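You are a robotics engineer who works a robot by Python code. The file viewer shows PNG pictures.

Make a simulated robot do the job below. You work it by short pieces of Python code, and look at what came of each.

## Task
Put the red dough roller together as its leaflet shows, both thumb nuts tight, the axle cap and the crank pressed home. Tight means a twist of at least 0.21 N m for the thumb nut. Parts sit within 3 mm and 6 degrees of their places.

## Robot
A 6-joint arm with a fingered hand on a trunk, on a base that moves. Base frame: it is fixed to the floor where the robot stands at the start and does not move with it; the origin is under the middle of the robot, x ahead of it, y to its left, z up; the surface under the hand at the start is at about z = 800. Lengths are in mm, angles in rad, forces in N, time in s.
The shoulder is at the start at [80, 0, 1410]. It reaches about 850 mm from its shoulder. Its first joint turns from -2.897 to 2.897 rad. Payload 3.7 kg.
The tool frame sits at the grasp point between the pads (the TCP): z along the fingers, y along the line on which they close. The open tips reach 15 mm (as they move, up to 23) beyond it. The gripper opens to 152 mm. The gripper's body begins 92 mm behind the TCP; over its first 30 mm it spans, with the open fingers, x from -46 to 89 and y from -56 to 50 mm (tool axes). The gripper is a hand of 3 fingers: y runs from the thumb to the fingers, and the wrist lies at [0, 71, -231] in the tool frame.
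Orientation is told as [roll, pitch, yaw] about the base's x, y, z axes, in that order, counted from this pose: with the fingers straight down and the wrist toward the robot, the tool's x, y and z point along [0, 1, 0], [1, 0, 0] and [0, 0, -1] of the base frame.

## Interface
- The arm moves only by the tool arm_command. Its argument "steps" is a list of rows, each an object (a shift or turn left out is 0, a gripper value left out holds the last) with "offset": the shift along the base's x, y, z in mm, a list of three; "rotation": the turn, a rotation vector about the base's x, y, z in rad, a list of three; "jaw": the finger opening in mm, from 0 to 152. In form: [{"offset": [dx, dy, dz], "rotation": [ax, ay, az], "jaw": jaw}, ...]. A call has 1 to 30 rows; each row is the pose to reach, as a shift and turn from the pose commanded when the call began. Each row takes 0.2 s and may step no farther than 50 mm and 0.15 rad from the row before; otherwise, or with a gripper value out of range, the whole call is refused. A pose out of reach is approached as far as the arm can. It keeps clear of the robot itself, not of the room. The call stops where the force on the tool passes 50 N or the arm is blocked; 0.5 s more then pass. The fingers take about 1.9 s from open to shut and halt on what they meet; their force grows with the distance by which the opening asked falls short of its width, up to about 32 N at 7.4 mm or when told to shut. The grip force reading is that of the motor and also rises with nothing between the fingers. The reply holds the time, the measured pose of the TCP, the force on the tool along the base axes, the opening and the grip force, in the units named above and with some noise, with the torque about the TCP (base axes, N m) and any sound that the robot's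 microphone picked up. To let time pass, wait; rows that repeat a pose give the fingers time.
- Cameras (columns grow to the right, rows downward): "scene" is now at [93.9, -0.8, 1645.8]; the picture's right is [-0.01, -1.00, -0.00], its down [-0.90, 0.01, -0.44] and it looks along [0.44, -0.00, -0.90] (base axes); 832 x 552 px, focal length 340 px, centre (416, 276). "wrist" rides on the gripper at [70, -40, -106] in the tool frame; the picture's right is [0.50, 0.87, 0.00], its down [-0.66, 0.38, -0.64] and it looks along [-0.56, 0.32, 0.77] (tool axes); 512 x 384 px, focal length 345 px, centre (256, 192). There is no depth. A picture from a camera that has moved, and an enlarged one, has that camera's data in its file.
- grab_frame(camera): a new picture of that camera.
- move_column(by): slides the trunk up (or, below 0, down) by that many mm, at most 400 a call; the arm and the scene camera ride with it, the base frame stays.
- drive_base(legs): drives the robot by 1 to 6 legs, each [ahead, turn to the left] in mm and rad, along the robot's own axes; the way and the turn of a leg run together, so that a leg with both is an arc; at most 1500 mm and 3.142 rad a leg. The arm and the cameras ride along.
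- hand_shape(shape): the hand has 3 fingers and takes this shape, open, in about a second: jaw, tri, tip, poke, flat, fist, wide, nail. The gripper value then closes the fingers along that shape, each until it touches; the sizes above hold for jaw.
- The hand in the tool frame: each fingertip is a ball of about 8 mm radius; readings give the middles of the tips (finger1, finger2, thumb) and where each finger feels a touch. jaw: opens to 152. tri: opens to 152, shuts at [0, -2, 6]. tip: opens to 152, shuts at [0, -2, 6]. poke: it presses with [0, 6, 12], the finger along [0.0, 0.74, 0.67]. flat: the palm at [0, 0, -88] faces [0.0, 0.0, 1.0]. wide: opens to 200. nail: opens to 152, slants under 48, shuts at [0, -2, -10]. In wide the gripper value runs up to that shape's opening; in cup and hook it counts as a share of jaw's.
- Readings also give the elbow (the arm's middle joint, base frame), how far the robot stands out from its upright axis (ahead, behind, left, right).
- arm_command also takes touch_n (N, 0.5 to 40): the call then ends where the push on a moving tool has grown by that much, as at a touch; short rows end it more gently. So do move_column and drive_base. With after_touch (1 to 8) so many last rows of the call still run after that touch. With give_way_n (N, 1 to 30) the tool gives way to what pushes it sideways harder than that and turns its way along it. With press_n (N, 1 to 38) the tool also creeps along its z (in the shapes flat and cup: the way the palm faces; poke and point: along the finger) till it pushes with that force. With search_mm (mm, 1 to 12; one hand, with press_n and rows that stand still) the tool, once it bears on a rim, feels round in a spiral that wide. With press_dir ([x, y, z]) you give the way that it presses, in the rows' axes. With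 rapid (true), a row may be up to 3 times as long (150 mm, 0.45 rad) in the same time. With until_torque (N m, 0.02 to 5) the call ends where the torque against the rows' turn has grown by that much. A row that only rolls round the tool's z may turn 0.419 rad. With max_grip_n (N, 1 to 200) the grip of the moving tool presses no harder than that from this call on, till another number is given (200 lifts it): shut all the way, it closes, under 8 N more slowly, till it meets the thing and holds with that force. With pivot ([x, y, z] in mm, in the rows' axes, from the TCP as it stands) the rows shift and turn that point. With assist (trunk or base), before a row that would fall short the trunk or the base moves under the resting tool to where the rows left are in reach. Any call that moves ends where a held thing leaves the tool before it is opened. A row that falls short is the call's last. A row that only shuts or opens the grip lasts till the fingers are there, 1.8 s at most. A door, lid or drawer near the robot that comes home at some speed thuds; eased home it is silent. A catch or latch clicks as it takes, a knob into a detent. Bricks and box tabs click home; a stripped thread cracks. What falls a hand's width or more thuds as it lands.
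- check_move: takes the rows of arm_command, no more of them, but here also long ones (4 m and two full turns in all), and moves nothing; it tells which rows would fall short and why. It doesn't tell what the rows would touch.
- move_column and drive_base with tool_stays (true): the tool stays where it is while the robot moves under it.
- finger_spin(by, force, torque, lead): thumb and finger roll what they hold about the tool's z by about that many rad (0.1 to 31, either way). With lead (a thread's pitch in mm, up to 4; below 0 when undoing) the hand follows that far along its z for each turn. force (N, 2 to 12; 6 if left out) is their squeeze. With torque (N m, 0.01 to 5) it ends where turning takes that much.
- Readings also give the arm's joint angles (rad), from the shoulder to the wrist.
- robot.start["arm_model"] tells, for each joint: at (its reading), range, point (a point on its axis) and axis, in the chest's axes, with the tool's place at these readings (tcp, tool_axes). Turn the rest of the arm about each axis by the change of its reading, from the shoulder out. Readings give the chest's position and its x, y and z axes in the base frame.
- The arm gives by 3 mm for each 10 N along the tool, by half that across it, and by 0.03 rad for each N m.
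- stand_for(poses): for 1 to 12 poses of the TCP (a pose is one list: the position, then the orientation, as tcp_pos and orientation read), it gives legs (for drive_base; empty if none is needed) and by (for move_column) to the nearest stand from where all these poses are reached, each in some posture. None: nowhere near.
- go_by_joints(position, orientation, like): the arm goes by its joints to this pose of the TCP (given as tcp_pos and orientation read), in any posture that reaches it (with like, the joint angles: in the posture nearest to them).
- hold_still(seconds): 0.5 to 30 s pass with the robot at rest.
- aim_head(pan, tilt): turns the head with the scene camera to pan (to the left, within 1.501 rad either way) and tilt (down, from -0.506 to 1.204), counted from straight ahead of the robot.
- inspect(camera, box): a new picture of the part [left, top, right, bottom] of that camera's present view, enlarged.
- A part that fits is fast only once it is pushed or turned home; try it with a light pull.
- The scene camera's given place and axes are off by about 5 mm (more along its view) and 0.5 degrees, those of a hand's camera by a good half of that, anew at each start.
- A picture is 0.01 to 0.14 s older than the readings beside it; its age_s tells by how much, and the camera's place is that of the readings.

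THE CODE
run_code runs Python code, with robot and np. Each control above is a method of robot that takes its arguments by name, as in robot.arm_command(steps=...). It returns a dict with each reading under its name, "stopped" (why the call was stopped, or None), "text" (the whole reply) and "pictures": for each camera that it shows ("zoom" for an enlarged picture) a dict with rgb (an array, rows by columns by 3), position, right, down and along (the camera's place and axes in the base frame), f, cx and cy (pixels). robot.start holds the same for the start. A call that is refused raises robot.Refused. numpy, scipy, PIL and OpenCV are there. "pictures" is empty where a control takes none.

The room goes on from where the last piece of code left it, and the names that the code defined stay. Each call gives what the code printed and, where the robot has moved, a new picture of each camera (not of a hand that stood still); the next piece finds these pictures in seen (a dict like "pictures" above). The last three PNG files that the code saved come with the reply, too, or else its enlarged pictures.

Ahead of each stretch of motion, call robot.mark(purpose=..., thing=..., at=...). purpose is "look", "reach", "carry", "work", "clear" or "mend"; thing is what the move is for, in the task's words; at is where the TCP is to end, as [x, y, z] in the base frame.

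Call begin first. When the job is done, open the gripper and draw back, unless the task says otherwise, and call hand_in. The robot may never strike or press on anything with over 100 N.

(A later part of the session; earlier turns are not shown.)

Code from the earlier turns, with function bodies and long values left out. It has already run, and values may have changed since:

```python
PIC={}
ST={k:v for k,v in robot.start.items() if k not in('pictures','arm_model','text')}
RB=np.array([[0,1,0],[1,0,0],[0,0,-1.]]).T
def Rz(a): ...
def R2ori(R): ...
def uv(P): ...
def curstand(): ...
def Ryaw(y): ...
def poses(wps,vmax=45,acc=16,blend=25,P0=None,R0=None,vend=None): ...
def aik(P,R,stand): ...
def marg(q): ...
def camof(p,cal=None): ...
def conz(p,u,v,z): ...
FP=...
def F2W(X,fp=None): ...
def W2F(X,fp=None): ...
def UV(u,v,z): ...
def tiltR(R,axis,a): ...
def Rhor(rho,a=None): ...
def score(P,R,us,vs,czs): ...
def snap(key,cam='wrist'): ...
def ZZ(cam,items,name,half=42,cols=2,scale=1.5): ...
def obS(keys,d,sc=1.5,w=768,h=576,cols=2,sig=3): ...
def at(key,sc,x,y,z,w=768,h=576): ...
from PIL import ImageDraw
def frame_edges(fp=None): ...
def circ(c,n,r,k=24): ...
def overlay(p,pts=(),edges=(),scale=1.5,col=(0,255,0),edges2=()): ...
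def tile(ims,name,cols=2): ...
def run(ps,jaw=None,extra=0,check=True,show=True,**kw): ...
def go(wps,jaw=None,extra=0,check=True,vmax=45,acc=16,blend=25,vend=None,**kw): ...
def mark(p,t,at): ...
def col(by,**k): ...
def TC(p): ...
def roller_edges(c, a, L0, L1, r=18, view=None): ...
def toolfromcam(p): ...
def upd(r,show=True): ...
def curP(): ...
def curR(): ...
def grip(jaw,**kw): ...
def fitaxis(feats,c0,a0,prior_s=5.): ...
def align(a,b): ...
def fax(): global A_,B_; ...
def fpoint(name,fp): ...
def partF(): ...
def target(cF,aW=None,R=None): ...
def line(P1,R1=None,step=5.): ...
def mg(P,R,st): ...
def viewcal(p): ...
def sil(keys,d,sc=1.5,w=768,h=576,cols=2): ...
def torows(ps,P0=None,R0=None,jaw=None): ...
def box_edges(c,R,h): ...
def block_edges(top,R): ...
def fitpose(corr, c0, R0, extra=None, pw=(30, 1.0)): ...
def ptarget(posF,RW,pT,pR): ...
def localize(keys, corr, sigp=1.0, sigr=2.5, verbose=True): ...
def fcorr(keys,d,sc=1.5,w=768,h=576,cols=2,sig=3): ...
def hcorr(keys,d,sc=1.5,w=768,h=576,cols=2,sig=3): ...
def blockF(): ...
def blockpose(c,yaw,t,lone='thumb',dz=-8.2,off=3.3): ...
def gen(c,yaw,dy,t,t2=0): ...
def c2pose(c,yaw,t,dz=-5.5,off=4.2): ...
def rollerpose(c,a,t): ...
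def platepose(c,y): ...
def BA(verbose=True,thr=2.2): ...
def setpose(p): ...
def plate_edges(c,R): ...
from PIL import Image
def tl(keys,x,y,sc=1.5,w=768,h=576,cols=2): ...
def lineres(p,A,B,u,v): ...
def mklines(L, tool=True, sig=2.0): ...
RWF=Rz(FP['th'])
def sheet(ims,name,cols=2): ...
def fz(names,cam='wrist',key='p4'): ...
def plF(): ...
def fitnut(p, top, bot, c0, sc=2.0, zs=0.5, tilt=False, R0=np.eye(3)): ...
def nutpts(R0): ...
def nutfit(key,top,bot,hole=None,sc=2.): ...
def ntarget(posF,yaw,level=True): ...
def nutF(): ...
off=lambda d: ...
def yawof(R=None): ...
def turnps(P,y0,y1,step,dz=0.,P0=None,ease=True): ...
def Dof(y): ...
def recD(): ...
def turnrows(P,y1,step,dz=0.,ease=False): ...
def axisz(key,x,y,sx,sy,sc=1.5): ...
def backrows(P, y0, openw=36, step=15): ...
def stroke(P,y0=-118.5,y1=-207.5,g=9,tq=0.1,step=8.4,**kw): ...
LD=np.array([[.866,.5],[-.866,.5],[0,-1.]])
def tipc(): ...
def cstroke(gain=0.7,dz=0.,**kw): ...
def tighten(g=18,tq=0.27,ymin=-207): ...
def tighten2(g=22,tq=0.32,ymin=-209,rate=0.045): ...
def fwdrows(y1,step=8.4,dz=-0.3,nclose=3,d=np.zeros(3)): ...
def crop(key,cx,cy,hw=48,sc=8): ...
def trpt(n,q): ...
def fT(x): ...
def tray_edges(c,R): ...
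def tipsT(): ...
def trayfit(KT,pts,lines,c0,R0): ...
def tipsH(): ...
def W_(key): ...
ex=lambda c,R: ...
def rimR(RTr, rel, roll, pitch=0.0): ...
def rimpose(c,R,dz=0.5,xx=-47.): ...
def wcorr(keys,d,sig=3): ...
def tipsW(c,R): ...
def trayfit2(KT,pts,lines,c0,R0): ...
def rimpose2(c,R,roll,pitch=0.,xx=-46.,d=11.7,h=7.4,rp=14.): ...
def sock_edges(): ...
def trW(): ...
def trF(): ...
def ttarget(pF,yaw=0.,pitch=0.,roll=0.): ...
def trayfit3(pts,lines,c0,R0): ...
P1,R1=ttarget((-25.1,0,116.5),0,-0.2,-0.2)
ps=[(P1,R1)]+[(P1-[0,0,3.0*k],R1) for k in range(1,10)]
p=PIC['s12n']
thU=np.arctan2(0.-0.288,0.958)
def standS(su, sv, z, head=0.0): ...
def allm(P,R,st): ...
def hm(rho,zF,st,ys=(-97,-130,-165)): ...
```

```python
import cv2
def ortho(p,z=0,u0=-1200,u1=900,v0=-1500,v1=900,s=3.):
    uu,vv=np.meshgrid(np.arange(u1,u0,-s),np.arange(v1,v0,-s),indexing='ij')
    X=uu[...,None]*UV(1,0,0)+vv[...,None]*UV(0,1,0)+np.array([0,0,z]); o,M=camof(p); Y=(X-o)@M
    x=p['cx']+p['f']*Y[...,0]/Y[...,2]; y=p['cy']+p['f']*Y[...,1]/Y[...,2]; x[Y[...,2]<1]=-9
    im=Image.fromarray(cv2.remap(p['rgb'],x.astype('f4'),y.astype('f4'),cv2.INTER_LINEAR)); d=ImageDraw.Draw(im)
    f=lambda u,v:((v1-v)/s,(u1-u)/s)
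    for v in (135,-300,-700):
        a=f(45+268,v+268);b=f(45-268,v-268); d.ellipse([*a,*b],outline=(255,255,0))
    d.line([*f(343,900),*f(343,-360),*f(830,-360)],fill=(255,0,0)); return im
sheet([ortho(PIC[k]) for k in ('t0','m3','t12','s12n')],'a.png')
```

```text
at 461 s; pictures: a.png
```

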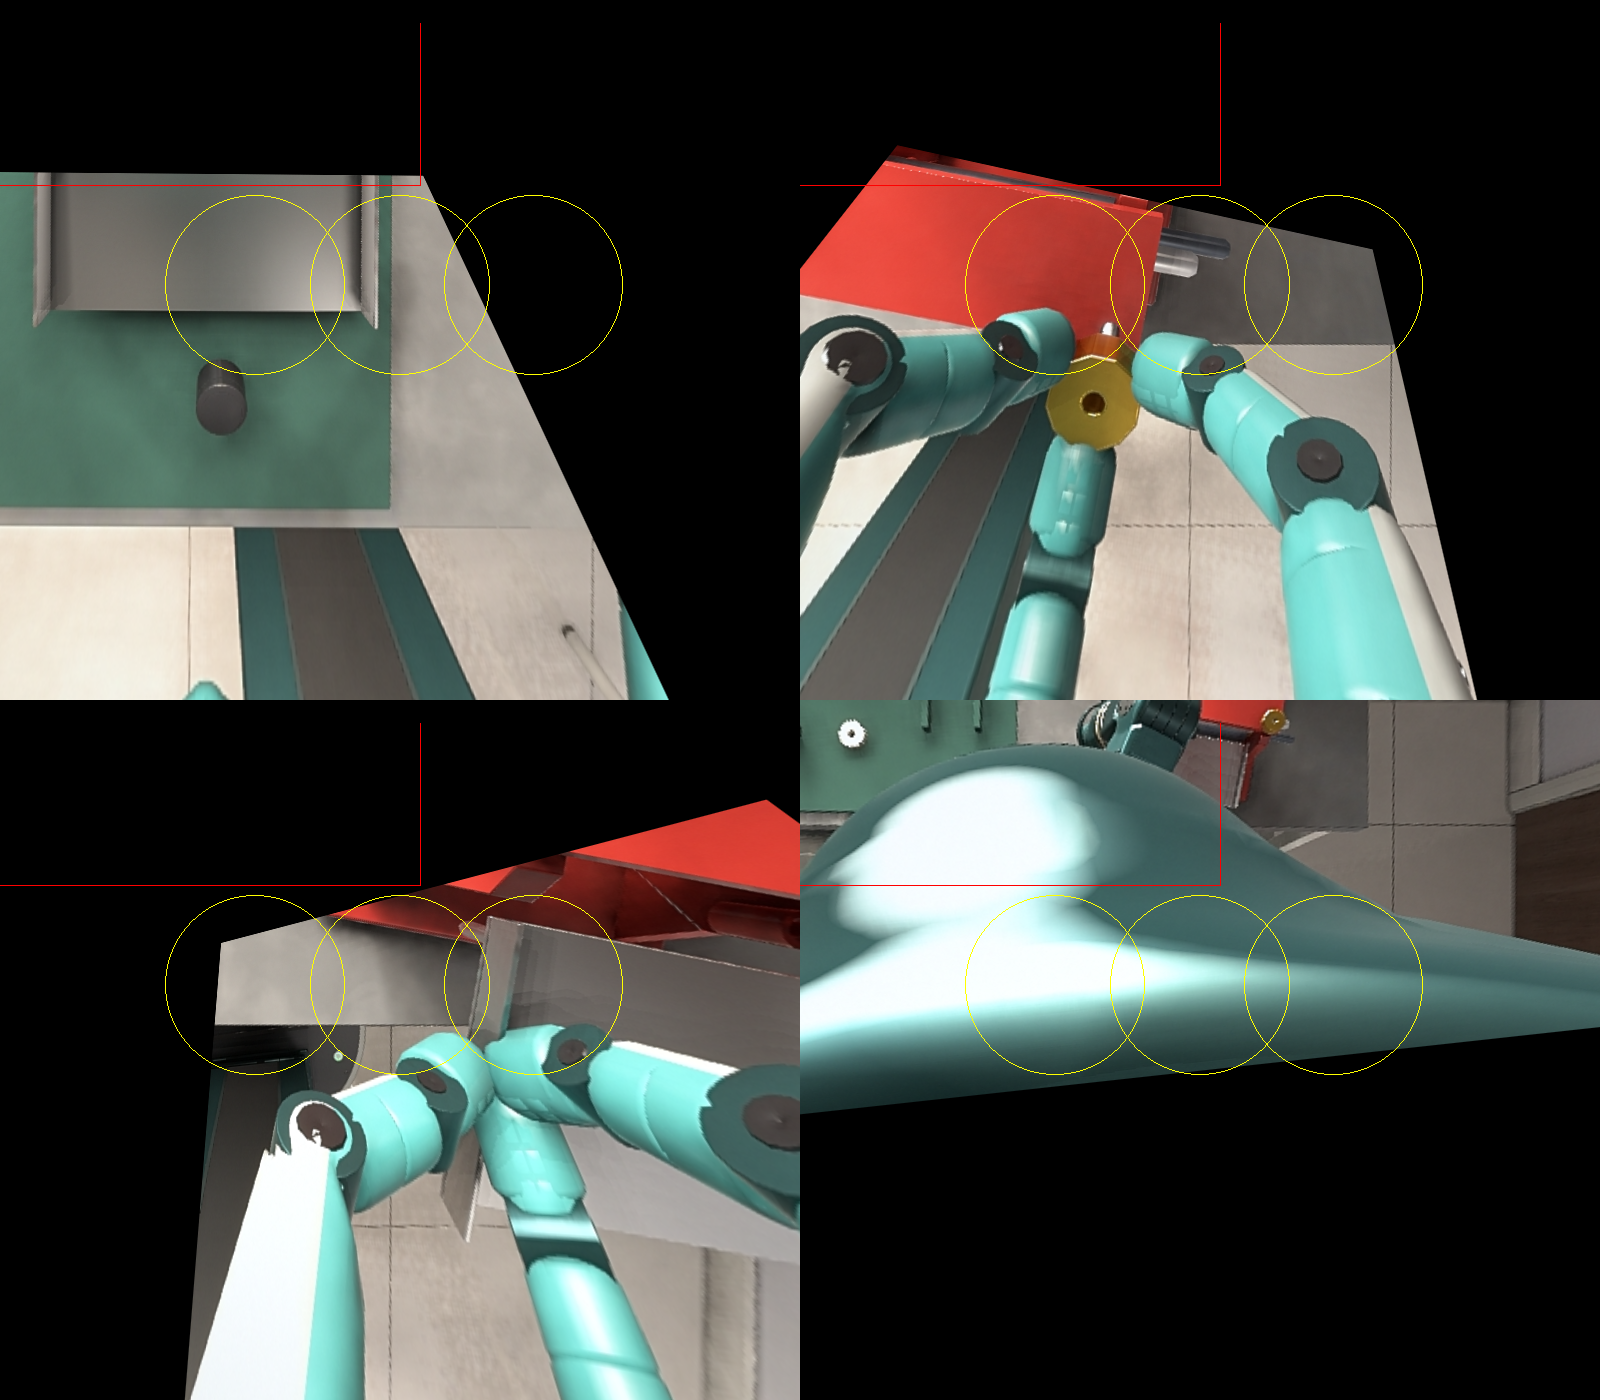

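```python
print(robot.start['text'][:1500])
ks=['W0','W1','m5','t13']
def ortho2(p,z):
    stt=p.get('state',{}); b=stt.get('robot x, y, heading',[0,0,0])
    im=ortho(p,z,u0=-500,u1=500,v0=-450,v1=550,s=1.6); d=ImageDraw.Draw(im); f=lambda u,v:((550-v)/1.6,(500-u)/1.6)
    c=uv(np.array([b[0],b[1],0]))
    for rr,cl in ((268,(0,255,255)),(304,(255,0,255))): d.ellipse([*f(c[0]+rr,c[1]+rr),*f(c[0]-rr,c[1]-rr)],outline=cl)
    return im
sheet([ortho2(PIC[k],230) for k in ks],'a.png')
sheet([overlay(PIC[k],scale=1.5) for k in ('W0','W1','w0_base','w1_base')],'b.png')
```

```text
time_s: 0.0
tcp_pos: [534.0, -278.0, 1059.2]
orientation: [-0.001, 0.002, 0.0]
contact_force: [0.6, 0.2, 0.5]
wrist_torque: [0.0, 0.01, -0.02]
gripper_width: 151.7
grip_force: 0.1
shape: jaw
fingertips: [[73.7, 42.0, 5.8], [-72.5, 42.3, 5.5], [0.7, -83.8, 6.3]]
joint angles: [0.487, 1.354, 0.0, 0.04, -0.339, -2.011, -0.534]
elbow: [382.3, -158.9, 1370.2]
trunk travel left (down, up): [-770.0, 70.0]
robot x, y, heading: [-0.2, 0.2, -0.002]
stands out: [665.0, 268.0, 304.0, 362.0]
chest position: [0.2, -0.6, 1409.7]
chest axes: [[1.0, 0.0, 0.0], [0.0, 1.0, 0.0001], [0.0, -0.0001, 1.0]]
head pan, tilt: [-0.009, 1.114]
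at 461 s; pictures: a.png, b.png
```

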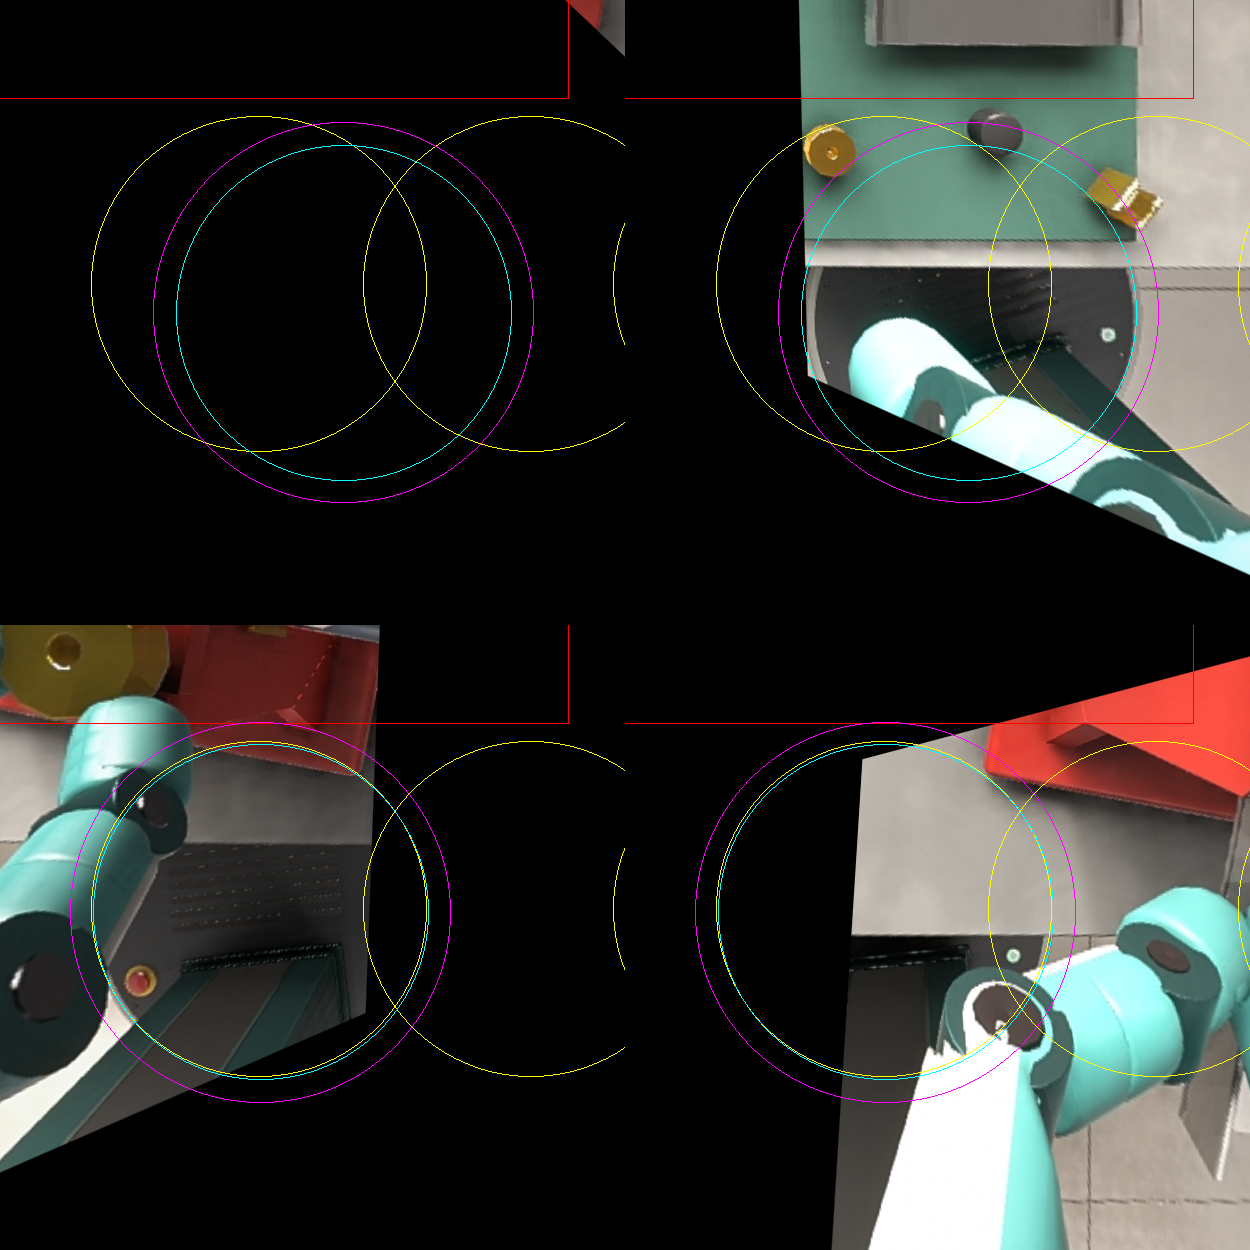

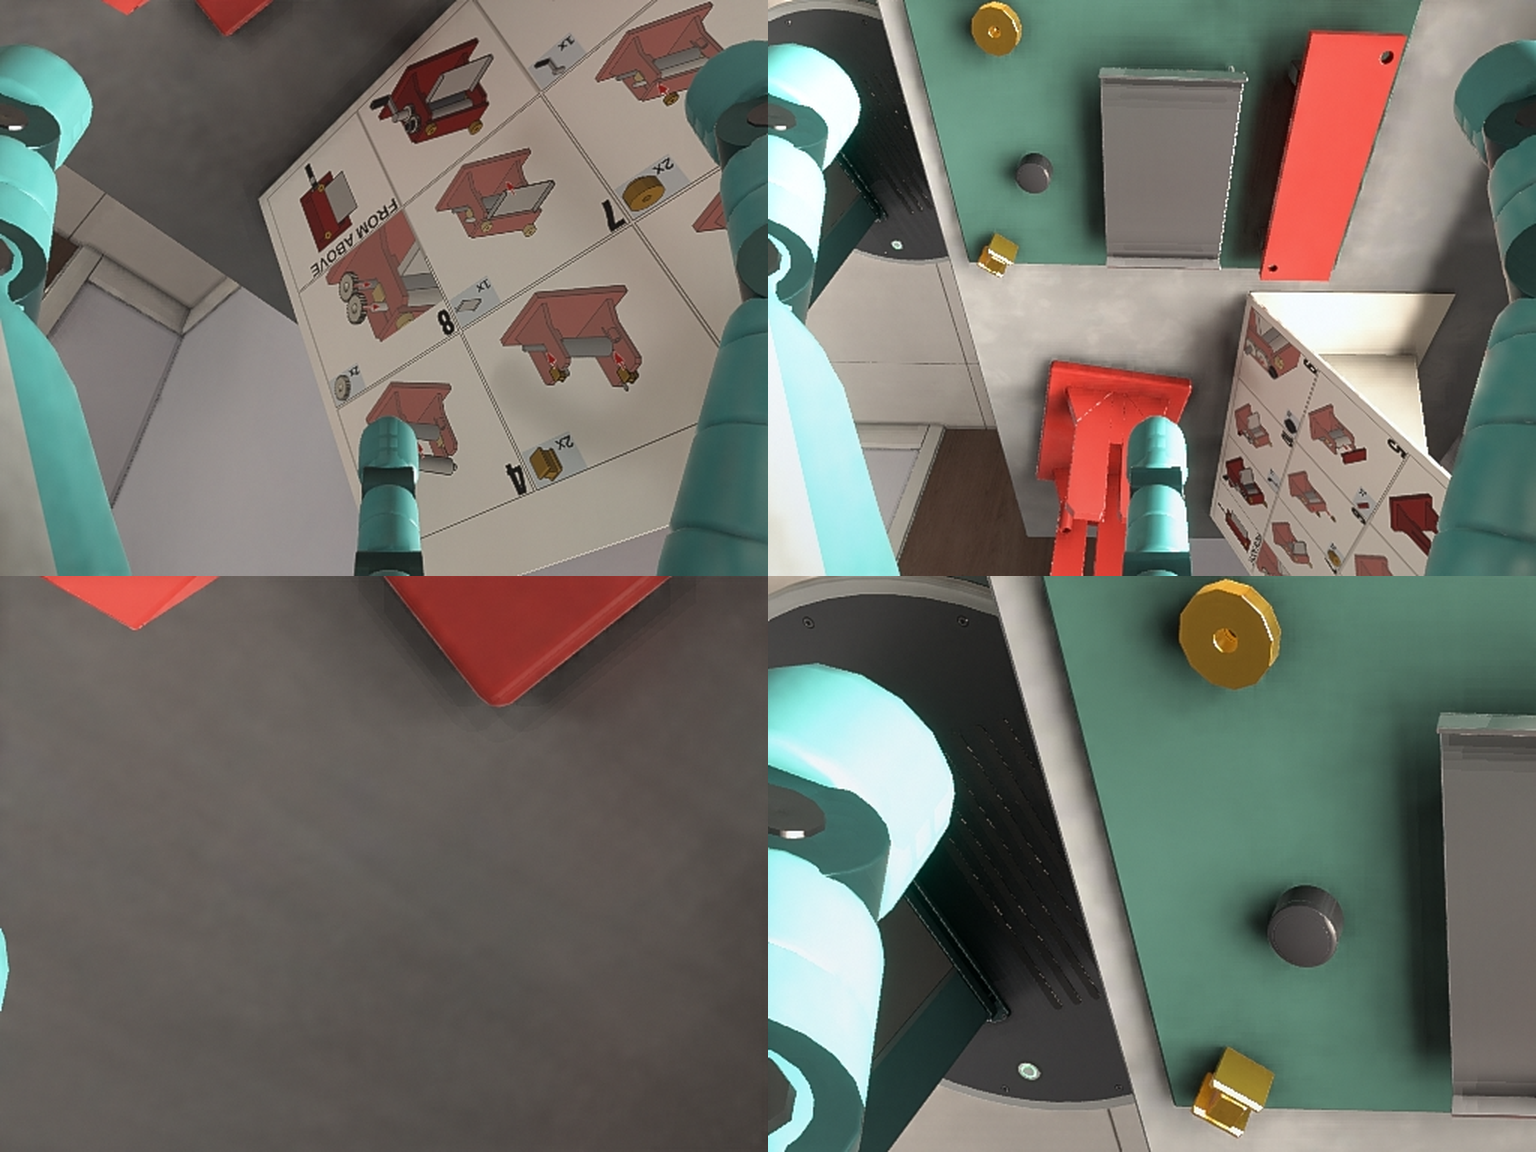

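```python
H90=np.pi/2
for name,rho,zF,ys in [('low gear',0,79.3,(-97,-130,-170)),('low -15',-15,79.3,(-97,-130,-170)),('up gear',60,117.7,(-97,-130,-170)),('cap',45,117.7,(-110,-150)),('crank',-50,79.3,(-130,-190)),('up -60',-60,117.7,(-97,-170))]:
    print(name)
    for sv in (20,-30,-100,-200,-280,-360,-450,-550,-650):
        o=[]
        for z in (1100,1180,1260,1340,1420):
            st_=standS(27,sv,z,H90); m=min(allm(F2W((0,y,zF)),Rhor(np.radians(rho)),st_)[0] for y in ys); o.append(round(float(m),2))
        s=aik(F2W((0,ys[0],zF)),Rhor(np.radians(rho)),standS(27,sv,1260,H90))
        if max(o)>0.05: print('  ',sv,o,s[0].round(2) if s else None)
```

```text
low gear
   -100 [-0.27, -0.12, 0.1, -9.0, -9.0] [ 2.22  0.59  0.    0.97  0.82 -1.91 -1.89]
   -200 [-0.25, -0.12, 0.06, 0.33, -9.0] [ 2.03  0.4   0.    1.31  0.88 -1.87 -1.64]
   -280 [-0.17, -0.04, 0.13, 0.34, -9.0] [ 1.85  0.31  0.    1.45  0.89 -1.76 -1.49]
   -360 [-0.08, 0.07, 0.24, 0.44, 0.49] [ 1.65  0.26  0.    1.52  0.87 -1.62 -1.34]
   -450 [0.05, 0.22, 0.41, 0.61, 0.43] [ 1.42  0.27  0.    1.5   0.81 -1.45 -1.19]
   -550 [0.21, 0.4, 0.61, 0.82, -9.0] [ 1.18  0.36  0.    1.37  0.74 -1.25 -1.05]
   -650 [0.38, 0.58, 0.81, 0.5, -9.0] [ 0.98  0.52  0.    1.09  0.68 -1.04 -0.97]
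low -15
   -200 [-0.37, -0.24, -0.05, 0.25, -9.0] [ 2.02  0.46  0.    1.2   0.87 -1.99 -1.48]
   -280 [-0.29, -0.17, -0.01, 0.23, -9.0] [ 1.85  0.36  0.    1.35  0.91 -1.9  -1.31]
   -360 [-0.18, -0.06, 0.1, 0.31, -9.0] [ 1.65  0.32  0.    1.42  0.92 -1.76 -1.17]
   -450 [-0.04, 0.1, 0.27, 0.46, -9.0] [ 1.43  0.33  0.    1.41  0.89 -1.59 -1.03]
   -550 [0.13, 0.29, 0.47, 0.67, -9.0] [ 1.2   0.41  0.    1.28  0.85 -1.38 -0.92]
   -650 [0.3, 0.48, 0.68, -9.0, -9.0] [ 1.    0.58  0.    0.99  0.83 -1.15 -0.88]
up gear
   20 [0.2, 0.1, -9.0, -9.0, -9.0] [ 2.46  0.76  0.    0.66  1.24 -1.59 -2.9 ]
   -30 [0.2, 0.27, 0.02, -9.0, -9.0] [ 2.39  0.57  0.    1.02  1.24 -1.58 -2.71]
   -100 [0.23, 0.3, 0.31, -0.11, -9.0] [ 2.28  0.39  0.    1.32  1.23 -1.52 -2.55]
   -200 [0.31, 0.4, 0.5, 0.2, -9.0] [ 2.07  0.22  0.    1.59  1.17 -1.36 -2.39]
   -280 [0.4, 0.52, 0.63, 0.33, -0.06] [ 1.87  0.13  0.    1.72  1.08 -1.2  -2.27]
   -360 [0.39, 0.56, 0.75, 0.44, 0.04] [ 1.63  0.08  0.    1.77  0.95 -1.01 -2.13]
   -450 [0.35, 0.52, 0.75, 0.59, 0.07] [ 1.35  0.11  0.    1.74  0.74 -0.8  -1.91]
   -550 [0.41, 0.57, 0.8, 0.83, -0.04] [ 1.08  0.21  0.    1.61  0.44 -0.63 -1.61]
   -650 [0.58, 0.74, 0.97, 0.94, -9.0] [ 0.87  0.38  0.    1.35  0.12 -0.49 -1.28]
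cap
   20 [0.1, 0.2, -9.0, -9.0, -9.0] [ 2.46  0.86  0.    0.51  1.07 -1.63 -2.75]
   -30 [0.09, 0.18, 0.33, -9.0, -9.0] [ 2.4   0.63  0.    0.96  1.1  -1.68 -2.52]
   -100 [0.11, 0.2, 0.32, 0.25, -9.0] [ 2.29  0.45  0.    1.29  1.1  -1.65 -2.34]
   -200 [0.17, 0.28, 0.41, 0.51, 0.1] [ 2.1   0.27  0.    1.58  1.06 -1.53 -2.16]
   -280 [0.25, 0.39, 0.54, 0.65, 0.3] [ 1.9   0.17  0.    1.72  0.99 -1.39 -2.02]
   -360 [0.33, 0.52, 0.7, 0.79, 0.44] [ 1.67  0.12  0.    1.78  0.88 -1.22 -1.88]
   -450 [0.39, 0.54, 0.75, 0.97, 0.57] [ 1.4   0.13  0.    1.77  0.71 -1.04 -1.68]
   -550 [0.47, 0.61, 0.83, 1.12, 0.67] [ 1.13  0.22  0.    1.65  0.48 -0.86 -1.44]
   -650 [0.65, 0.8, 1.02, 1.04, -9.0] [ 0.91  0.37  0.    1.41  0.26 -0.71 -1.21]
crank
   -360 [-0.35, -0.31, -0.18, 0.07, -9.0] [ 1.74  0.43  0.    1.15  1.09 -2.07 -0.81]
   -450 [-0.19, -0.13, -0.02, 0.17, -9.0] [ 1.53  0.41  0.    1.18  1.13 -1.9  -0.69]
   -550 [0.01, 0.08, 0.19, 0.36, -9.0] [ 1.3   0.47  0.    1.09  1.14 -1.67 -0.63]
   -650 [0.2, 0.3, 0.42, -9.0, -9.0] [ 1.1   0.63  0.    0.81  1.16 -1.44 -0.66]
up -60
   -550 [0.03, 0.07, 0.15, 0.27, -9.0] [ 1.25  0.54  0.    1.07  1.25 -1.7  -0.41]
   -650 [0.21, 0.28, 0.37, -9.0, -9.0] [ 1.06  0.73  0.    0.71  1.25 -1.47 -0.51]
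at 461 s; pictures: none, as the robot has not moved
```

```python
import inspect as _ins
s=snap('rel_s','scene'); w=snap('rel_w','wrist')
Image.fromarray(s['rgb']).resize((1248,828),Image.LANCZOS).save('s.png')
Image.fromarray(w['rgb']).resize((1024,768),Image.LANCZOS).save('w.png')
R=curR();P=curP()
print('TCP F',W2F(P).round(1))
RF=Rz(FP['th']).T@R
print(RF.round(3))
for t in ST['fingertips']: print(W2F(P+R@np.array(t)).round(1))
print(LD)
for j in (22,30,40):
    print(j,[W2F(P+R@np.r_[LD[i]*(j/2+8),6]).round(1) for i in range(3)])
```

```text
TCP F [-73.2  71.  105.7]
[[ 0.983 -0.025  0.182]
 [ 0.04  -0.937 -0.347]
 [ 0.179  0.348 -0.92 ]]
[-67.   66.5 102.9]
[-78.3  66.4 101.4]
[-72.3  77.7  97.3]
[[ 0.866  0.5  ]
 [-0.866  0.5  ]
 [ 0.    -1.   ]]
22 [array([-56.1,  60.7, 106.5]), array([-88.5,  59.4, 100.6]), array([-71.6,  86.8,  93.6])]
30 [array([-52.8,  59. , 107.8]), array([-91.9,  57.4, 100.6]), array([-71.5,  90.5,  92.2])]
40 [array([-48.6,  56.8, 109.4]), array([-96.3,  54.9, 100.7]), array([-71.4,  95.2,  90.5])]
at 461 s; pictures: s.png, w.png
```

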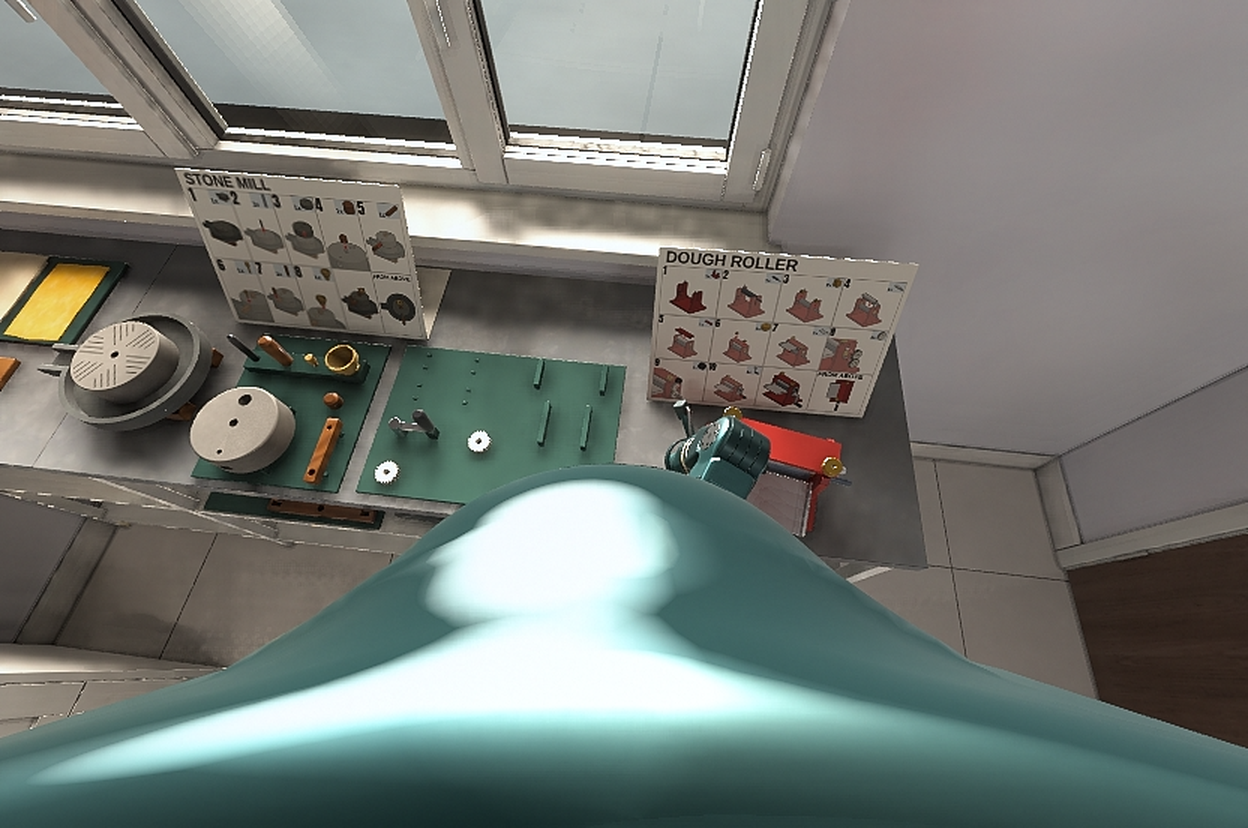

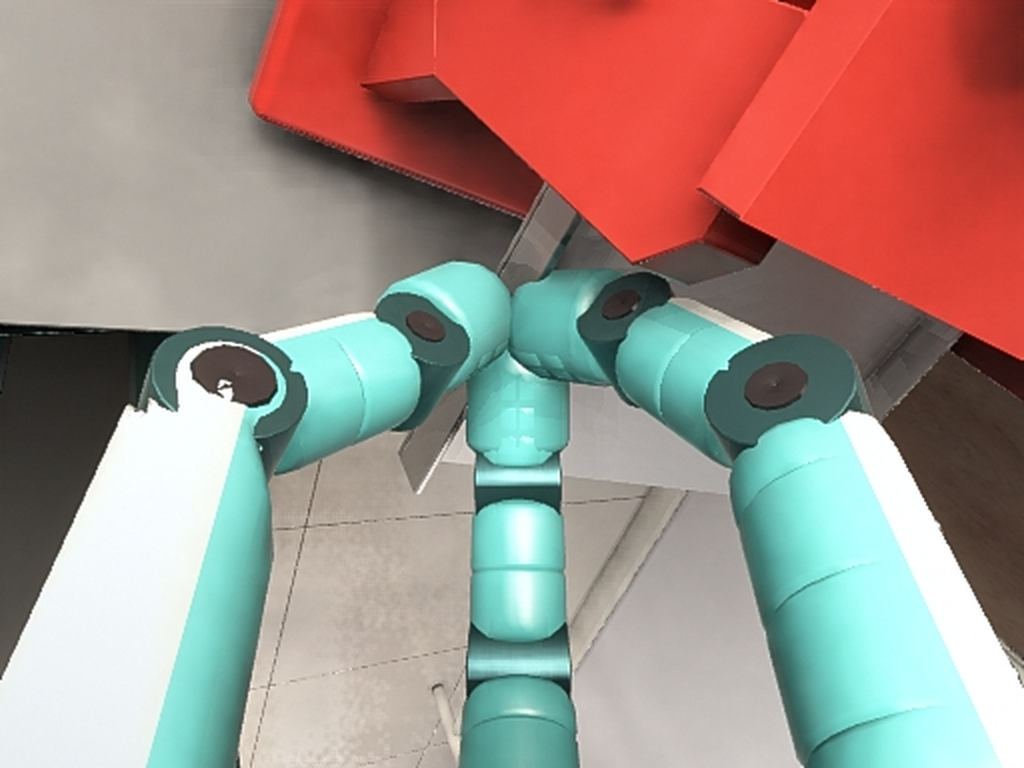

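```python
mark('clear','tray',curP()+curR()@[0,0,-90])
r=upd(robot.arm_command(steps=[{'jaw':20},{'jaw':20}]))
print(ST['fingertips'],r.get('touch'))
w=snap('rel_w2','wrist')
```

```text
t 462.6 stop: None | P [ 400.  -104.5  914.7] ori [ 0.193 -0.355 -2.076] F [-0.1, 0.7, -0.1] T [-0.01, 0.01, 0.01] w 21.6 gf 0.1
    {'mean force': [-0.5, -0.29, -0.02], "joints allow a turn about the tool's z of": [1.396, -0.524]}
[[15.9, 8.9, 6.0], [-15.9, 9.3, 5.2], [-0.3, -19.4, 6.5]] None
at 463 s; pictures: scene, wrist
```

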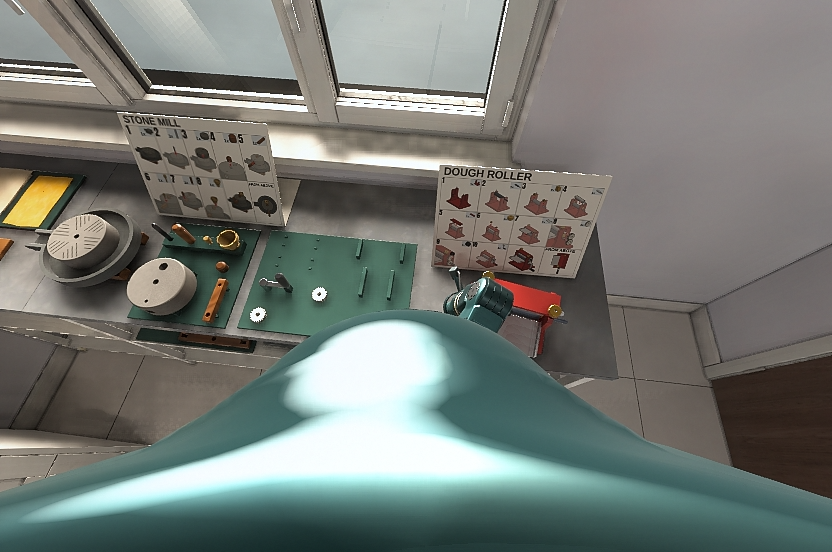

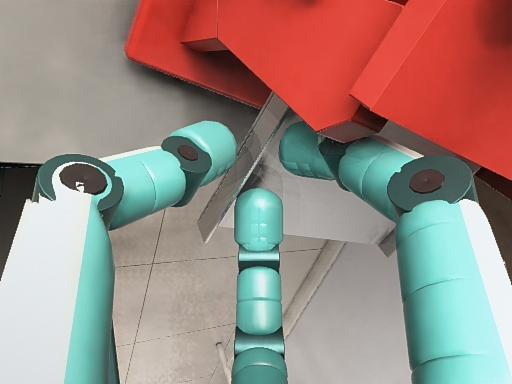

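```python
print([ (np.round(j['range'],2)) for j in robot.start['arm_model']['joints']] if 'joints' in robot.start['arm_model'] else robot.start['arm_model'])
G1=UV(402,606,823);G2=UV(479.9,452.7,822.9);CAPW=UV(431.5,289.4,828.5);CRW=UV(487,607,849.9)
PL=F2W([0,-107,79.3]);PU=F2W([0,-107,117.7])
print('uv PL',uv(PL))
def q_(P,R,st):
    s=aik(P,R,st); return None if not s else (np.round(s[0],2),round(float(marg(s[0])),2))
for sv in (-200,-280,-360):
  for z in (1260,1300,1340):
    st=standS(27,sv,z,H90)
    print('low',sv,z,q_(PL,Rhor(0),st),q_(F2W([0,-175,79.3]),Rhor(0),st))
for sv in (-60,-30,0,30,60):
  for z in (1060,1120,1180,1240):
    st=standS(27,sv,z,H90)
    print('up',sv,z,q_(PU,Rhor(np.radians(60)),st),q_(F2W([0,-160,117.7]),Rhor(np.radians(60)),st))
```

```text
{'at': [0.48642, 1.35438, 0.0, 0.03997, -0.33859, -2.0101, -0.53372], 'range': [[-2.86234, 2.86234], [-1.15192, 2.16421], [0.0, 0.0], [0.03491, 2.56563], [-2.86234, 2.86234], [-2.00713, 0.95993], [-3.00197, 3.00197]], 'point': [[79.9, 0.2, 98.3], [79.9, 0.1, 0.1], [168.3, -46.6, -21.9], [381.3, -159.2, -39.0], [448.7, -194.9, -88.2], [603.6, -276.7, -119.4], [558.6, -276.8, -173.0]], 'axis': [[0.0, -0.0001, -1.0], [-0.4674, -0.884, 0.0001], [0.0, 0.0, 0.0], [-0.4674, -0.884, 0.0001], [0.8703, -0.4602, -0.1754], [-0.3894, -0.8611, 0.327], [-0.643, -0.0001, -0.7658]], 'slides': [False, False, False, False, False, False, False], 'tcp': [532.8, -276.7, -349.9], 'tool_axes': [[-0.0002, 1.0, 0.0001], [1.0, 0.0002, -0.0003], [-0.0003, 0.0001, -1.0]]}
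uv PL [ 452.139 -173.349  888.373]
low -200 1260 (array([ 2.05,  0.41,  0.  ,  1.29,  0.88, -1.88, -1.66]), 0.13) (array([ 2.2 ,  0.49,  0.  ,  1.15,  0.84, -1.95, -1.81]), 0.06)
low -200 1300 (array([ 2.05,  0.42,  0.  ,  1.12,  0.85, -1.77, -1.79]), 0.23) (array([ 2.2 ,  0.52,  0.  ,  0.95,  0.8 , -1.83, -1.94]), 0.18)
low -200 1340 (array([ 2.05,  0.46,  0.  ,  0.89,  0.83, -1.65, -1.93]), 0.36) (array([ 2.2 ,  0.59,  0.  ,  0.65,  0.77, -1.67, -2.1 ]), 0.33)
low -280 1260 (array([ 1.87,  0.31,  0.  ,  1.45,  0.89, -1.78, -1.5 ]), 0.23) (array([ 2.04,  0.35,  0.  ,  1.38,  0.89, -1.89, -1.63]), 0.12)
low -280 1300 (array([ 1.87,  0.31,  0.  ,  1.29,  0.87, -1.68, -1.62]), 0.33) (array([ 2.04,  0.36,  0.  ,  1.22,  0.85, -1.79, -1.75]), 0.22)
low -280 1340 (array([ 1.87,  0.34,  0.  ,  1.09,  0.86, -1.57, -1.75]), 0.44) (array([ 2.04,  0.39,  0.  ,  1.01,  0.83, -1.67, -1.88]), 0.34)
low -360 1260 (array([ 1.67,  0.26,  0.  ,  1.52,  0.87, -1.64, -1.36]), 0.36) (array([ 1.85,  0.26,  0.  ,  1.52,  0.89, -1.78, -1.47]), 0.23)
low -360 1300 (array([ 1.67,  0.26,  0.  ,  1.37,  0.87, -1.54, -1.47]), 0.46) (array([ 1.85,  0.26,  0.  ,  1.37,  0.87, -1.68, -1.59]), 0.33)
low -360 1340 (array([ 1.67,  0.28,  0.  ,  1.18,  0.88, -1.44, -1.6 ]), 0.57) (array([ 1.85,  0.28,  0.  ,  1.18,  0.87, -1.57, -1.71]), 0.43)
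up -60 1060 (array([ 2.37,  0.68,  0.  ,  1.62,  1.31, -1.77, -2.03]), 0.24) (array([ 2.45,  0.76,  0.  ,  1.44,  1.34, -1.82, -2.14]), 0.19)
up -60 1120 (array([ 2.37,  0.59,  0.  ,  1.53,  1.28, -1.72, -2.2 ]), 0.28) (array([ 2.45,  0.68,  0.  ,  1.35,  1.3 , -1.77, -2.3 ]), 0.23)
up -60 1180 (array([ 2.37,  0.53,  0.  ,  1.4 ,  1.26, -1.67, -2.38]), 0.34) (array([ 2.45,  0.64,  0.  ,  1.2 ,  1.27, -1.72, -2.49]), 0.29)
up -60 1240 (array([ 2.37,  0.51,  0.  ,  1.21,  1.24, -1.6 , -2.58]), 0.41) (array([ 2.45,  0.63,  0.  ,  0.99,  1.25, -1.65, -2.7 ]), 0.3)
up -30 1060 (array([ 2.41,  0.73,  0.  ,  1.5 ,  1.32, -1.79, -2.1 ]), 0.22) (array([ 2.49,  0.83,  0.  ,  1.3 ,  1.34, -1.83, -2.22]), 0.18)
up -30 1120 (array([ 2.41,  0.65,  0.  ,  1.41,  1.29, -1.74, -2.26]), 0.26) (array([ 2.49,  0.76,  0.  ,  1.2 ,  1.3 , -1.79, -2.39]), 0.22)
up -30 1180 (array([ 2.41,  0.6 ,  0.  ,  1.27,  1.26, -1.69, -2.45]), 0.32) (array([ 2.49,  0.72,  0.  ,  1.03,  1.27, -1.73, -2.58]), 0.28)
up -30 1240 (array([ 2.41,  0.59,  0.  ,  1.07,  1.25, -1.62, -2.65]), 0.35) (array([ 2.49,  0.74,  0.  ,  0.77,  1.24, -1.65, -2.82]), 0.19)
up 0 1060 (array([ 2.45,  0.79,  0.  ,  1.37,  1.33, -1.8 , -2.17]), 0.21) (array([ 2.52,  0.91,  0.  ,  1.13,  1.33, -1.83, -2.32]), 0.17)
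up 0 1120 (array([ 2.45,  0.72,  0.  ,  1.27,  1.29, -1.76, -2.34]), 0.25) (array([ 2.52,  0.85,  0.  ,  1.01,  1.29, -1.79, -2.49]), 0.22)
up 0 1180 (array([ 2.45,  0.68,  0.  ,  1.12,  1.26, -1.7 , -2.53]), 0.3) (array([ 2.52,  0.84,  0.  ,  0.81,  1.25, -1.73, -2.7 ]), 0.28)
up 0 1240 (array([ 2.45,  0.69,  0.  ,  0.88,  1.24, -1.63, -2.75]), 0.25) None
up 30 1060 (array([ 2.49,  0.87,  0.  ,  1.21,  1.33, -1.81, -2.26]), 0.19) (array([ 2.56,  1.  ,  0.  ,  0.91,  1.31, -1.83, -2.44]), 0.17)
up 30 1120 (array([ 2.49,  0.8 ,  0.  ,  1.11,  1.29, -1.77, -2.43]), 0.24) (array([ 2.56,  0.97,  0.  ,  0.76,  1.27, -1.78, -2.63]), 0.23)
up 30 1180 (array([ 2.49,  0.78,  0.  ,  0.93,  1.26, -1.71, -2.63]), 0.3) (array([ 2.56,  1.04,  0.  ,  0.38,  1.22, -1.68, -2.92]), 0.08)
up 30 1240 (array([ 2.49,  0.82,  0.  ,  0.61,  1.23, -1.62, -2.89]), 0.11) None
up 60 1060 (array([ 2.52,  0.95,  0.  ,  1.03,  1.32, -1.82, -2.37]), 0.19) (array([ 2.58,  1.15,  0.  ,  0.58,  1.27, -1.81, -2.63]), 0.2)
up 60 1120 (array([ 2.52,  0.9 ,  0.  ,  0.9 ,  1.28, -1.77, -2.54]), 0.24) None
up 60 1180 (array([ 2.52,  0.91,  0.  ,  0.66,  1.24, -1.7 , -2.77]), 0.23) None
up 60 1240 None None
at 463 s; pictures: none, as the robot has not moved
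```

```python
def bestyaws(P,st,sgn=-1):
    out=[]
    for y in range(-180,180,10):
        s=aik(P,Ryaw(np.radians(y)),st); s2=aik(P+[0,0,90],Ryaw(np.radians(y)),st)
        if s and s2 and min(marg(s[0]),marg(s2[0]))>0.08: out.append((y,round(float(min(marg(s[0]),marg(s2[0]))),2),round(float(s[0][6]),1)))
    return out
print(RB, curR()@np.eye(3), yawof())
for sv in (195,230,280):
  for z in (1220,1280,1340):
    print('g1',sv,z,bestyaws(G1+[0,0,4],standS(27,sv,z,H90)))
for sv in (0,30,80,150):
  for z in (1120,1180,1240):
    print('g2',sv,z,bestyaws(G2+[0,0,4],standS(27,sv,z,H90)))
for sv in (0,-50):
  for z in (1120,1180,1240):
    print('cap',sv,z,bestyaws(CAPW+[0,0,4],standS(27,sv,z,H90)))
```

```text
[[ 0.  1.  0.]
 [ 1.  0.  0.]
 [ 0.  0. -1.]] [[ 0.891 -0.454  0.003]
 [-0.417 -0.82  -0.392]
 [ 0.18   0.348 -0.92 ]] -118.93582839374588
g1 195 1220 [(-180, 0.33, -2.6), (-170, 0.18, -2.8), (-130, 0.15, 2.8), (-120, 0.3, 2.6), (-110, 0.33, 2.4), (-100, 0.29, 2.3), (-90, 0.23, 2.1), (-80, 0.17, 1.9), (-70, 0.1, 1.8), (130, 0.09, -1.7), (140, 0.16, -1.9), (150, 0.22, -2.1), (160, 0.28, -2.2), (170, 0.32, -2.4)]
g1 195 1280 [(-180, 0.38, -2.5), (-170, 0.22, -2.7), (-130, 0.19, 2.7), (-120, 0.36, 2.5), (-110, 0.47, 2.4), (-100, 0.42, 2.2), (-90, 0.36, 2.0), (-80, 0.29, 1.8), (-70, 0.22, 1.6), (-60, 0.16, 1.4), (120, 0.15, -1.4), (130, 0.21, -1.6), (140, 0.28, -1.8), (150, 0.34, -2.0), (160, 0.41, -2.1), (170, 0.47, -2.3)]
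g1 195 1340 [(-180, 0.45, -2.4), (-170, 0.27, -2.6), (-130, 0.23, 2.7), (-120, 0.42, 2.4), (-110, 0.6, 2.2), (-100, 0.57, 2.0), (-90, 0.51, 1.8), (-80, 0.35, 1.6), (150, 0.49, -1.8), (160, 0.56, -2.0), (170, 0.63, -2.2)]
g1 230 1220 [(-180, 0.26, -2.7), (-170, 0.12, -2.8), (-130, 0.17, 2.8), (-120, 0.29, 2.6), (-110, 0.25, 2.4), (-100, 0.2, 2.3), (-90, 0.14, 2.1), (140, 0.1, -2.0), (150, 0.16, -2.2), (160, 0.22, -2.3), (170, 0.26, -2.5)]
g1 230 1280 [(-180, 0.32, -2.6), (-170, 0.16, -2.8), (-130, 0.21, 2.7), (-120, 0.37, 2.5), (-110, 0.39, 2.3), (-100, 0.33, 2.2), (-90, 0.27, 2.0), (-80, 0.2, 1.8), (-70, 0.12, 1.7), (130, 0.15, -1.7), (140, 0.22, -1.9), (150, 0.29, -2.1), (160, 0.35, -2.2), (170, 0.41, -2.4)]
g1 230 1340 [(-180, 0.38, -2.5), (-170, 0.2, -2.7), (-130, 0.26, 2.6), (-120, 0.44, 2.4), (-110, 0.55, 2.2), (-100, 0.49, 2.0), (-90, 0.41, 1.9), (-80, 0.34, 1.7), (-70, 0.26, 1.5), (120, 0.21, -1.3), (130, 0.29, -1.5), (140, 0.36, -1.7), (150, 0.44, -1.9), (160, 0.51, -2.1), (170, 0.56, -2.3)]
g1 280 1220 [(-180, 0.18, -2.7), (-130, 0.2, 2.7), (-120, 0.19, 2.6), (-110, 0.14, 2.4), (-100, 0.09, 2.3), (150, 0.1, -2.3), (160, 0.15, -2.4), (170, 0.19, -2.6)]
g1 280 1280 [(-180, 0.23, -2.7), (-170, 0.08, -2.9), (-140, 0.1, 2.8), (-130, 0.26, 2.7), (-120, 0.34, 2.5), (-110, 0.29, 2.3), (-100, 0.23, 2.1), (-90, 0.16, 2.0), (-80, 0.08, 1.8), (130, 0.09, -1.9), (140, 0.17, -2.0), (150, 0.24, -2.2), (160, 0.3, -2.3), (170, 0.35, -2.5)]
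g1 280 1340 [(-180, 0.29, -2.6), (-170, 0.12, -2.8), (-140, 0.14, 2.8), (-130, 0.32, 2.6), (-120, 0.48, 2.4), (-110, 0.45, 2.2), (-100, 0.38, 2.0), (-90, 0.3, 1.9), (-80, 0.22, 1.7), (-70, 0.14, 1.5), (120, 0.15, -1.5), (130, 0.23, -1.7), (140, 0.31, -1.9), (150, 0.39, -2.0), (160, 0.46, -2.2), (170, 0.46, -2.4)]
g2 0 1120 [(-180, 0.33, -2.6), (-170, 0.16, -2.8), (-130, 0.22, 2.7), (-120, 0.39, 2.5), (-110, 0.5, 2.3), (-100, 0.44, 2.1), (160, 0.5, -2.2), (170, 0.51, -2.4)]
g2 0 1180 [(-180, 0.37, -2.5), (-170, 0.19, -2.8), (-130, 0.25, 2.7), (-120, 0.43, 2.5), (-110, 0.45, 2.2), (170, 0.52, -2.3)]
g2 0 1240 [(-170, 0.22, -2.7), (-140, 0.09, 2.8), (-130, 0.29, 2.6)]
g2 30 1120 [(-180, 0.26, -2.7), (-170, 0.11, -2.9), (-130, 0.22, 2.7), (-120, 0.38, 2.6), (-110, 0.38, 2.4), (-100, 0.34, 2.2), (-90, 0.32, 2.0), (-80, 0.23, 1.7), (140, 0.31, -1.9), (150, 0.34, -2.1), (160, 0.37, -2.3), (170, 0.4, -2.5)]
g2 30 1180 [(-180, 0.3, -2.6), (-170, 0.13, -2.8), (-140, 0.09, 2.9), (-130, 0.26, 2.7), (-120, 0.42, 2.5), (-110, 0.47, 2.3), (-100, 0.43, 2.1), (-90, 0.39, 1.9), (150, 0.42, -2.0), (160, 0.46, -2.2), (170, 0.47, -2.4)]
g2 30 1240 [(-180, 0.34, -2.6), (-170, 0.16, -2.8), (-140, 0.11, 2.8), (-130, 0.3, 2.6), (-120, 0.48, 2.4), (-110, 0.52, 2.2), (160, 0.47, -2.1), (170, 0.53, -2.3)]
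g2 80 1120 [(-180, 0.17, -2.8), (-140, 0.1, 2.9), (-130, 0.23, 2.7), (-120, 0.25, 2.5), (-110, 0.22, 2.4), (-100, 0.18, 2.2), (-90, 0.13, 2.1), (-80, 0.09, 1.9), (130, 0.11, -2.0), (140, 0.16, -2.1), (150, 0.2, -2.3), (160, 0.24, -2.5), (170, 0.27, -2.6)]
g2 80 1180 [(-180, 0.2, -2.7), (-140, 0.12, 2.8), (-130, 0.27, 2.7), (-120, 0.36, 2.5), (-110, 0.32, 2.3), (-100, 0.27, 2.1), (-90, 0.22, 2.0), (-80, 0.16, 1.8), (-70, 0.12, 1.6), (110, 0.1, -1.4), (120, 0.14, -1.7), (130, 0.19, -1.9), (140, 0.24, -2.0), (150, 0.29, -2.2), (160, 0.34, -2.4), (170, 0.35, -2.6)]
g2 80 1240 [(-180, 0.24, -2.7), (-140, 0.15, 2.8), (-130, 0.32, 2.6), (-120, 0.48, 2.4), (-110, 0.44, 2.2), (-100, 0.38, 2.0), (-90, 0.33, 1.8), (-80, 0.27, 1.6), (130, 0.3, -1.7), (140, 0.35, -1.9), (150, 0.41, -2.1), (160, 0.46, -2.3), (170, 0.41, -2.5)]
g2 150 1120 [(-140, 0.13, 2.8), (-130, 0.12, 2.7), (-120, 0.09, 2.5), (150, 0.08, -2.5), (160, 0.11, -2.6), (170, 0.13, -2.8)]
g2 150 1180 [(-180, 0.09, -2.9), (-140, 0.17, 2.8), (-130, 0.24, 2.6), (-120, 0.2, 2.4), (-110, 0.15, 2.3), (-100, 0.1, 2.1), (140, 0.13, -2.2), (150, 0.18, -2.4), (160, 0.22, -2.5), (170, 0.22, -2.7)]
g2 150 1240 [(-180, 0.12, -2.8), (-140, 0.21, 2.7), (-130, 0.36, 2.5), (-120, 0.33, 2.4), (-110, 0.27, 2.2), (-100, 0.21, 2.0), (-90, 0.15, 1.9), (120, 0.12, -1.8), (130, 0.19, -2.0), (140, 0.25, -2.1), (150, 0.31, -2.3), (160, 0.35, -2.5), (170, 0.27, -2.6)]
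cap 0 1120 []
cap 0 1180 [(-140, 0.11, 2.8), (-130, 0.1, 2.7), (170, 0.1, -2.7)]
cap 0 1240 [(-180, 0.12, -2.8), (-140, 0.15, 2.8), (-130, 0.24, 2.6), (-120, 0.2, 2.5), (-110, 0.15, 2.3), (-100, 0.09, 2.1), (140, 0.11, -2.2), (150, 0.16, -2.3), (160, 0.21, -2.5), (170, 0.25, -2.7)]
cap -50 1120 []
cap -50 1180 [(-180, 0.16, -2.8), (-130, 0.19, 2.7), (-120, 0.16, 2.6), (-110, 0.13, 2.4), (150, 0.1, -2.3), (160, 0.14, -2.5), (170, 0.17, -2.6)]
cap -50 1240 [(-180, 0.2, -2.7), (-140, 0.11, 2.8), (-130, 0.25, 2.7), (-120, 0.3, 2.5), (-110, 0.25, 2.3), (-100, 0.19, 2.2), (-90, 0.13, 2.0), (130, 0.09, -1.9), (140, 0.15, -2.1), (150, 0.21, -2.2), (160, 0.27, -2.4), (170, 0.31, -2.6)]
at 463 s; pictures: none, as the robot has not moved
```

```python
def pathm(ps,st=None):
    st=curstand() if st is None else st; out=[]
    for P,R in ps:
        s=aik(P,R,st); out.append(None if not s else (round(float(marg(s[0])),2),round(float(s[0][6]),1)))
    return out
P=curP();R=curR()
W1=P+RWF@[-8,0,28]; W2=UV(365,60,1060)
ps1=poses([(W1,R),(W1+[-10,8,30],R),(W2,Ryaw(np.radians(-70)))],vmax=40,acc=10,blend=20)
print(len(ps1),pathm(ps1)); print(uv(P))
x,y,h=ST['robot x, y, heading']; print(uv(np.array([x,y,0])),h-thU, uv(np.array(ST['chest position'])))
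dh=H90-(h-thU)
def after(P,R,leg,dz):
    x,y,h=ST['robot x, y, heading']; a,t=leg
    d=a*np.array([np.sin(t)/t,(1-np.cos(t))/t,0]) if abs(t)>1e-6 else np.array([a,0,0])
    o=np.array([x,y,0]); o2=o+Rz(h)@d; T=Rz(t)
    c=o2+T@(np.array(ST['chest position'])-o)
    return o2+T@(P-o)+[0,0,dz],T@R,(c[0],c[1],curstand()[2]+t,c[2]+dz)
P2,R2,st2=after(W2,Ryaw(np.radians(-70)),(-25,dh),-138)
print(dh,uv(P2),np.degrees(R2ori(R2)),uv(np.array([st2[0],st2[1],st2[3]])))
ps2=poses([(G1+[0,0,95],Ryaw(np.radians(150)))],P0=P2,R0=R2)
print(len(ps2),pathm(ps2,st2))
```

```text
12 [(0.27, 1.4), (0.2, 1.4), (0.08, 1.4), (-0.07, 1.4), (-0.2, 1.3), (-0.32, 1.3), (-0.44, 1.3), (-0.55, 1.3), (-0.65, 1.3), (-0.72, 1.3), (-0.76, 1.4), (-0.78, 1.4)]
[413.322  15.132 914.703]
[ 40.444 133.017   0.   ] 0.11303128694626202 [  44.824  132.348 1467.8  ]
1.4577650398486346 [134.368 430.481 922.   ] [ 0.     0.    13.524] [  26.382  120.246 1329.8  ]
20 [(-0.81, 1.3), (-0.85, 1.1), (-0.9, 0.8), (-0.92, 0.3), (-0.89, -0.1), (-0.84, -0.5), (-0.77, -0.7), (-0.69, -0.9), (-0.6, -1.1), (-0.5, -1.2), (-0.4, -1.3), (-0.3, -1.4), (-0.2, -1.5), (-0.09, -1.6), (0.01, -1.7), (0.12, -1.8), (0.23, -1.9), (0.34, -2.0), (0.42, -2.0), (0.46, -2.1)]
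at 463 s; pictures: none, as the robot has not moved
```

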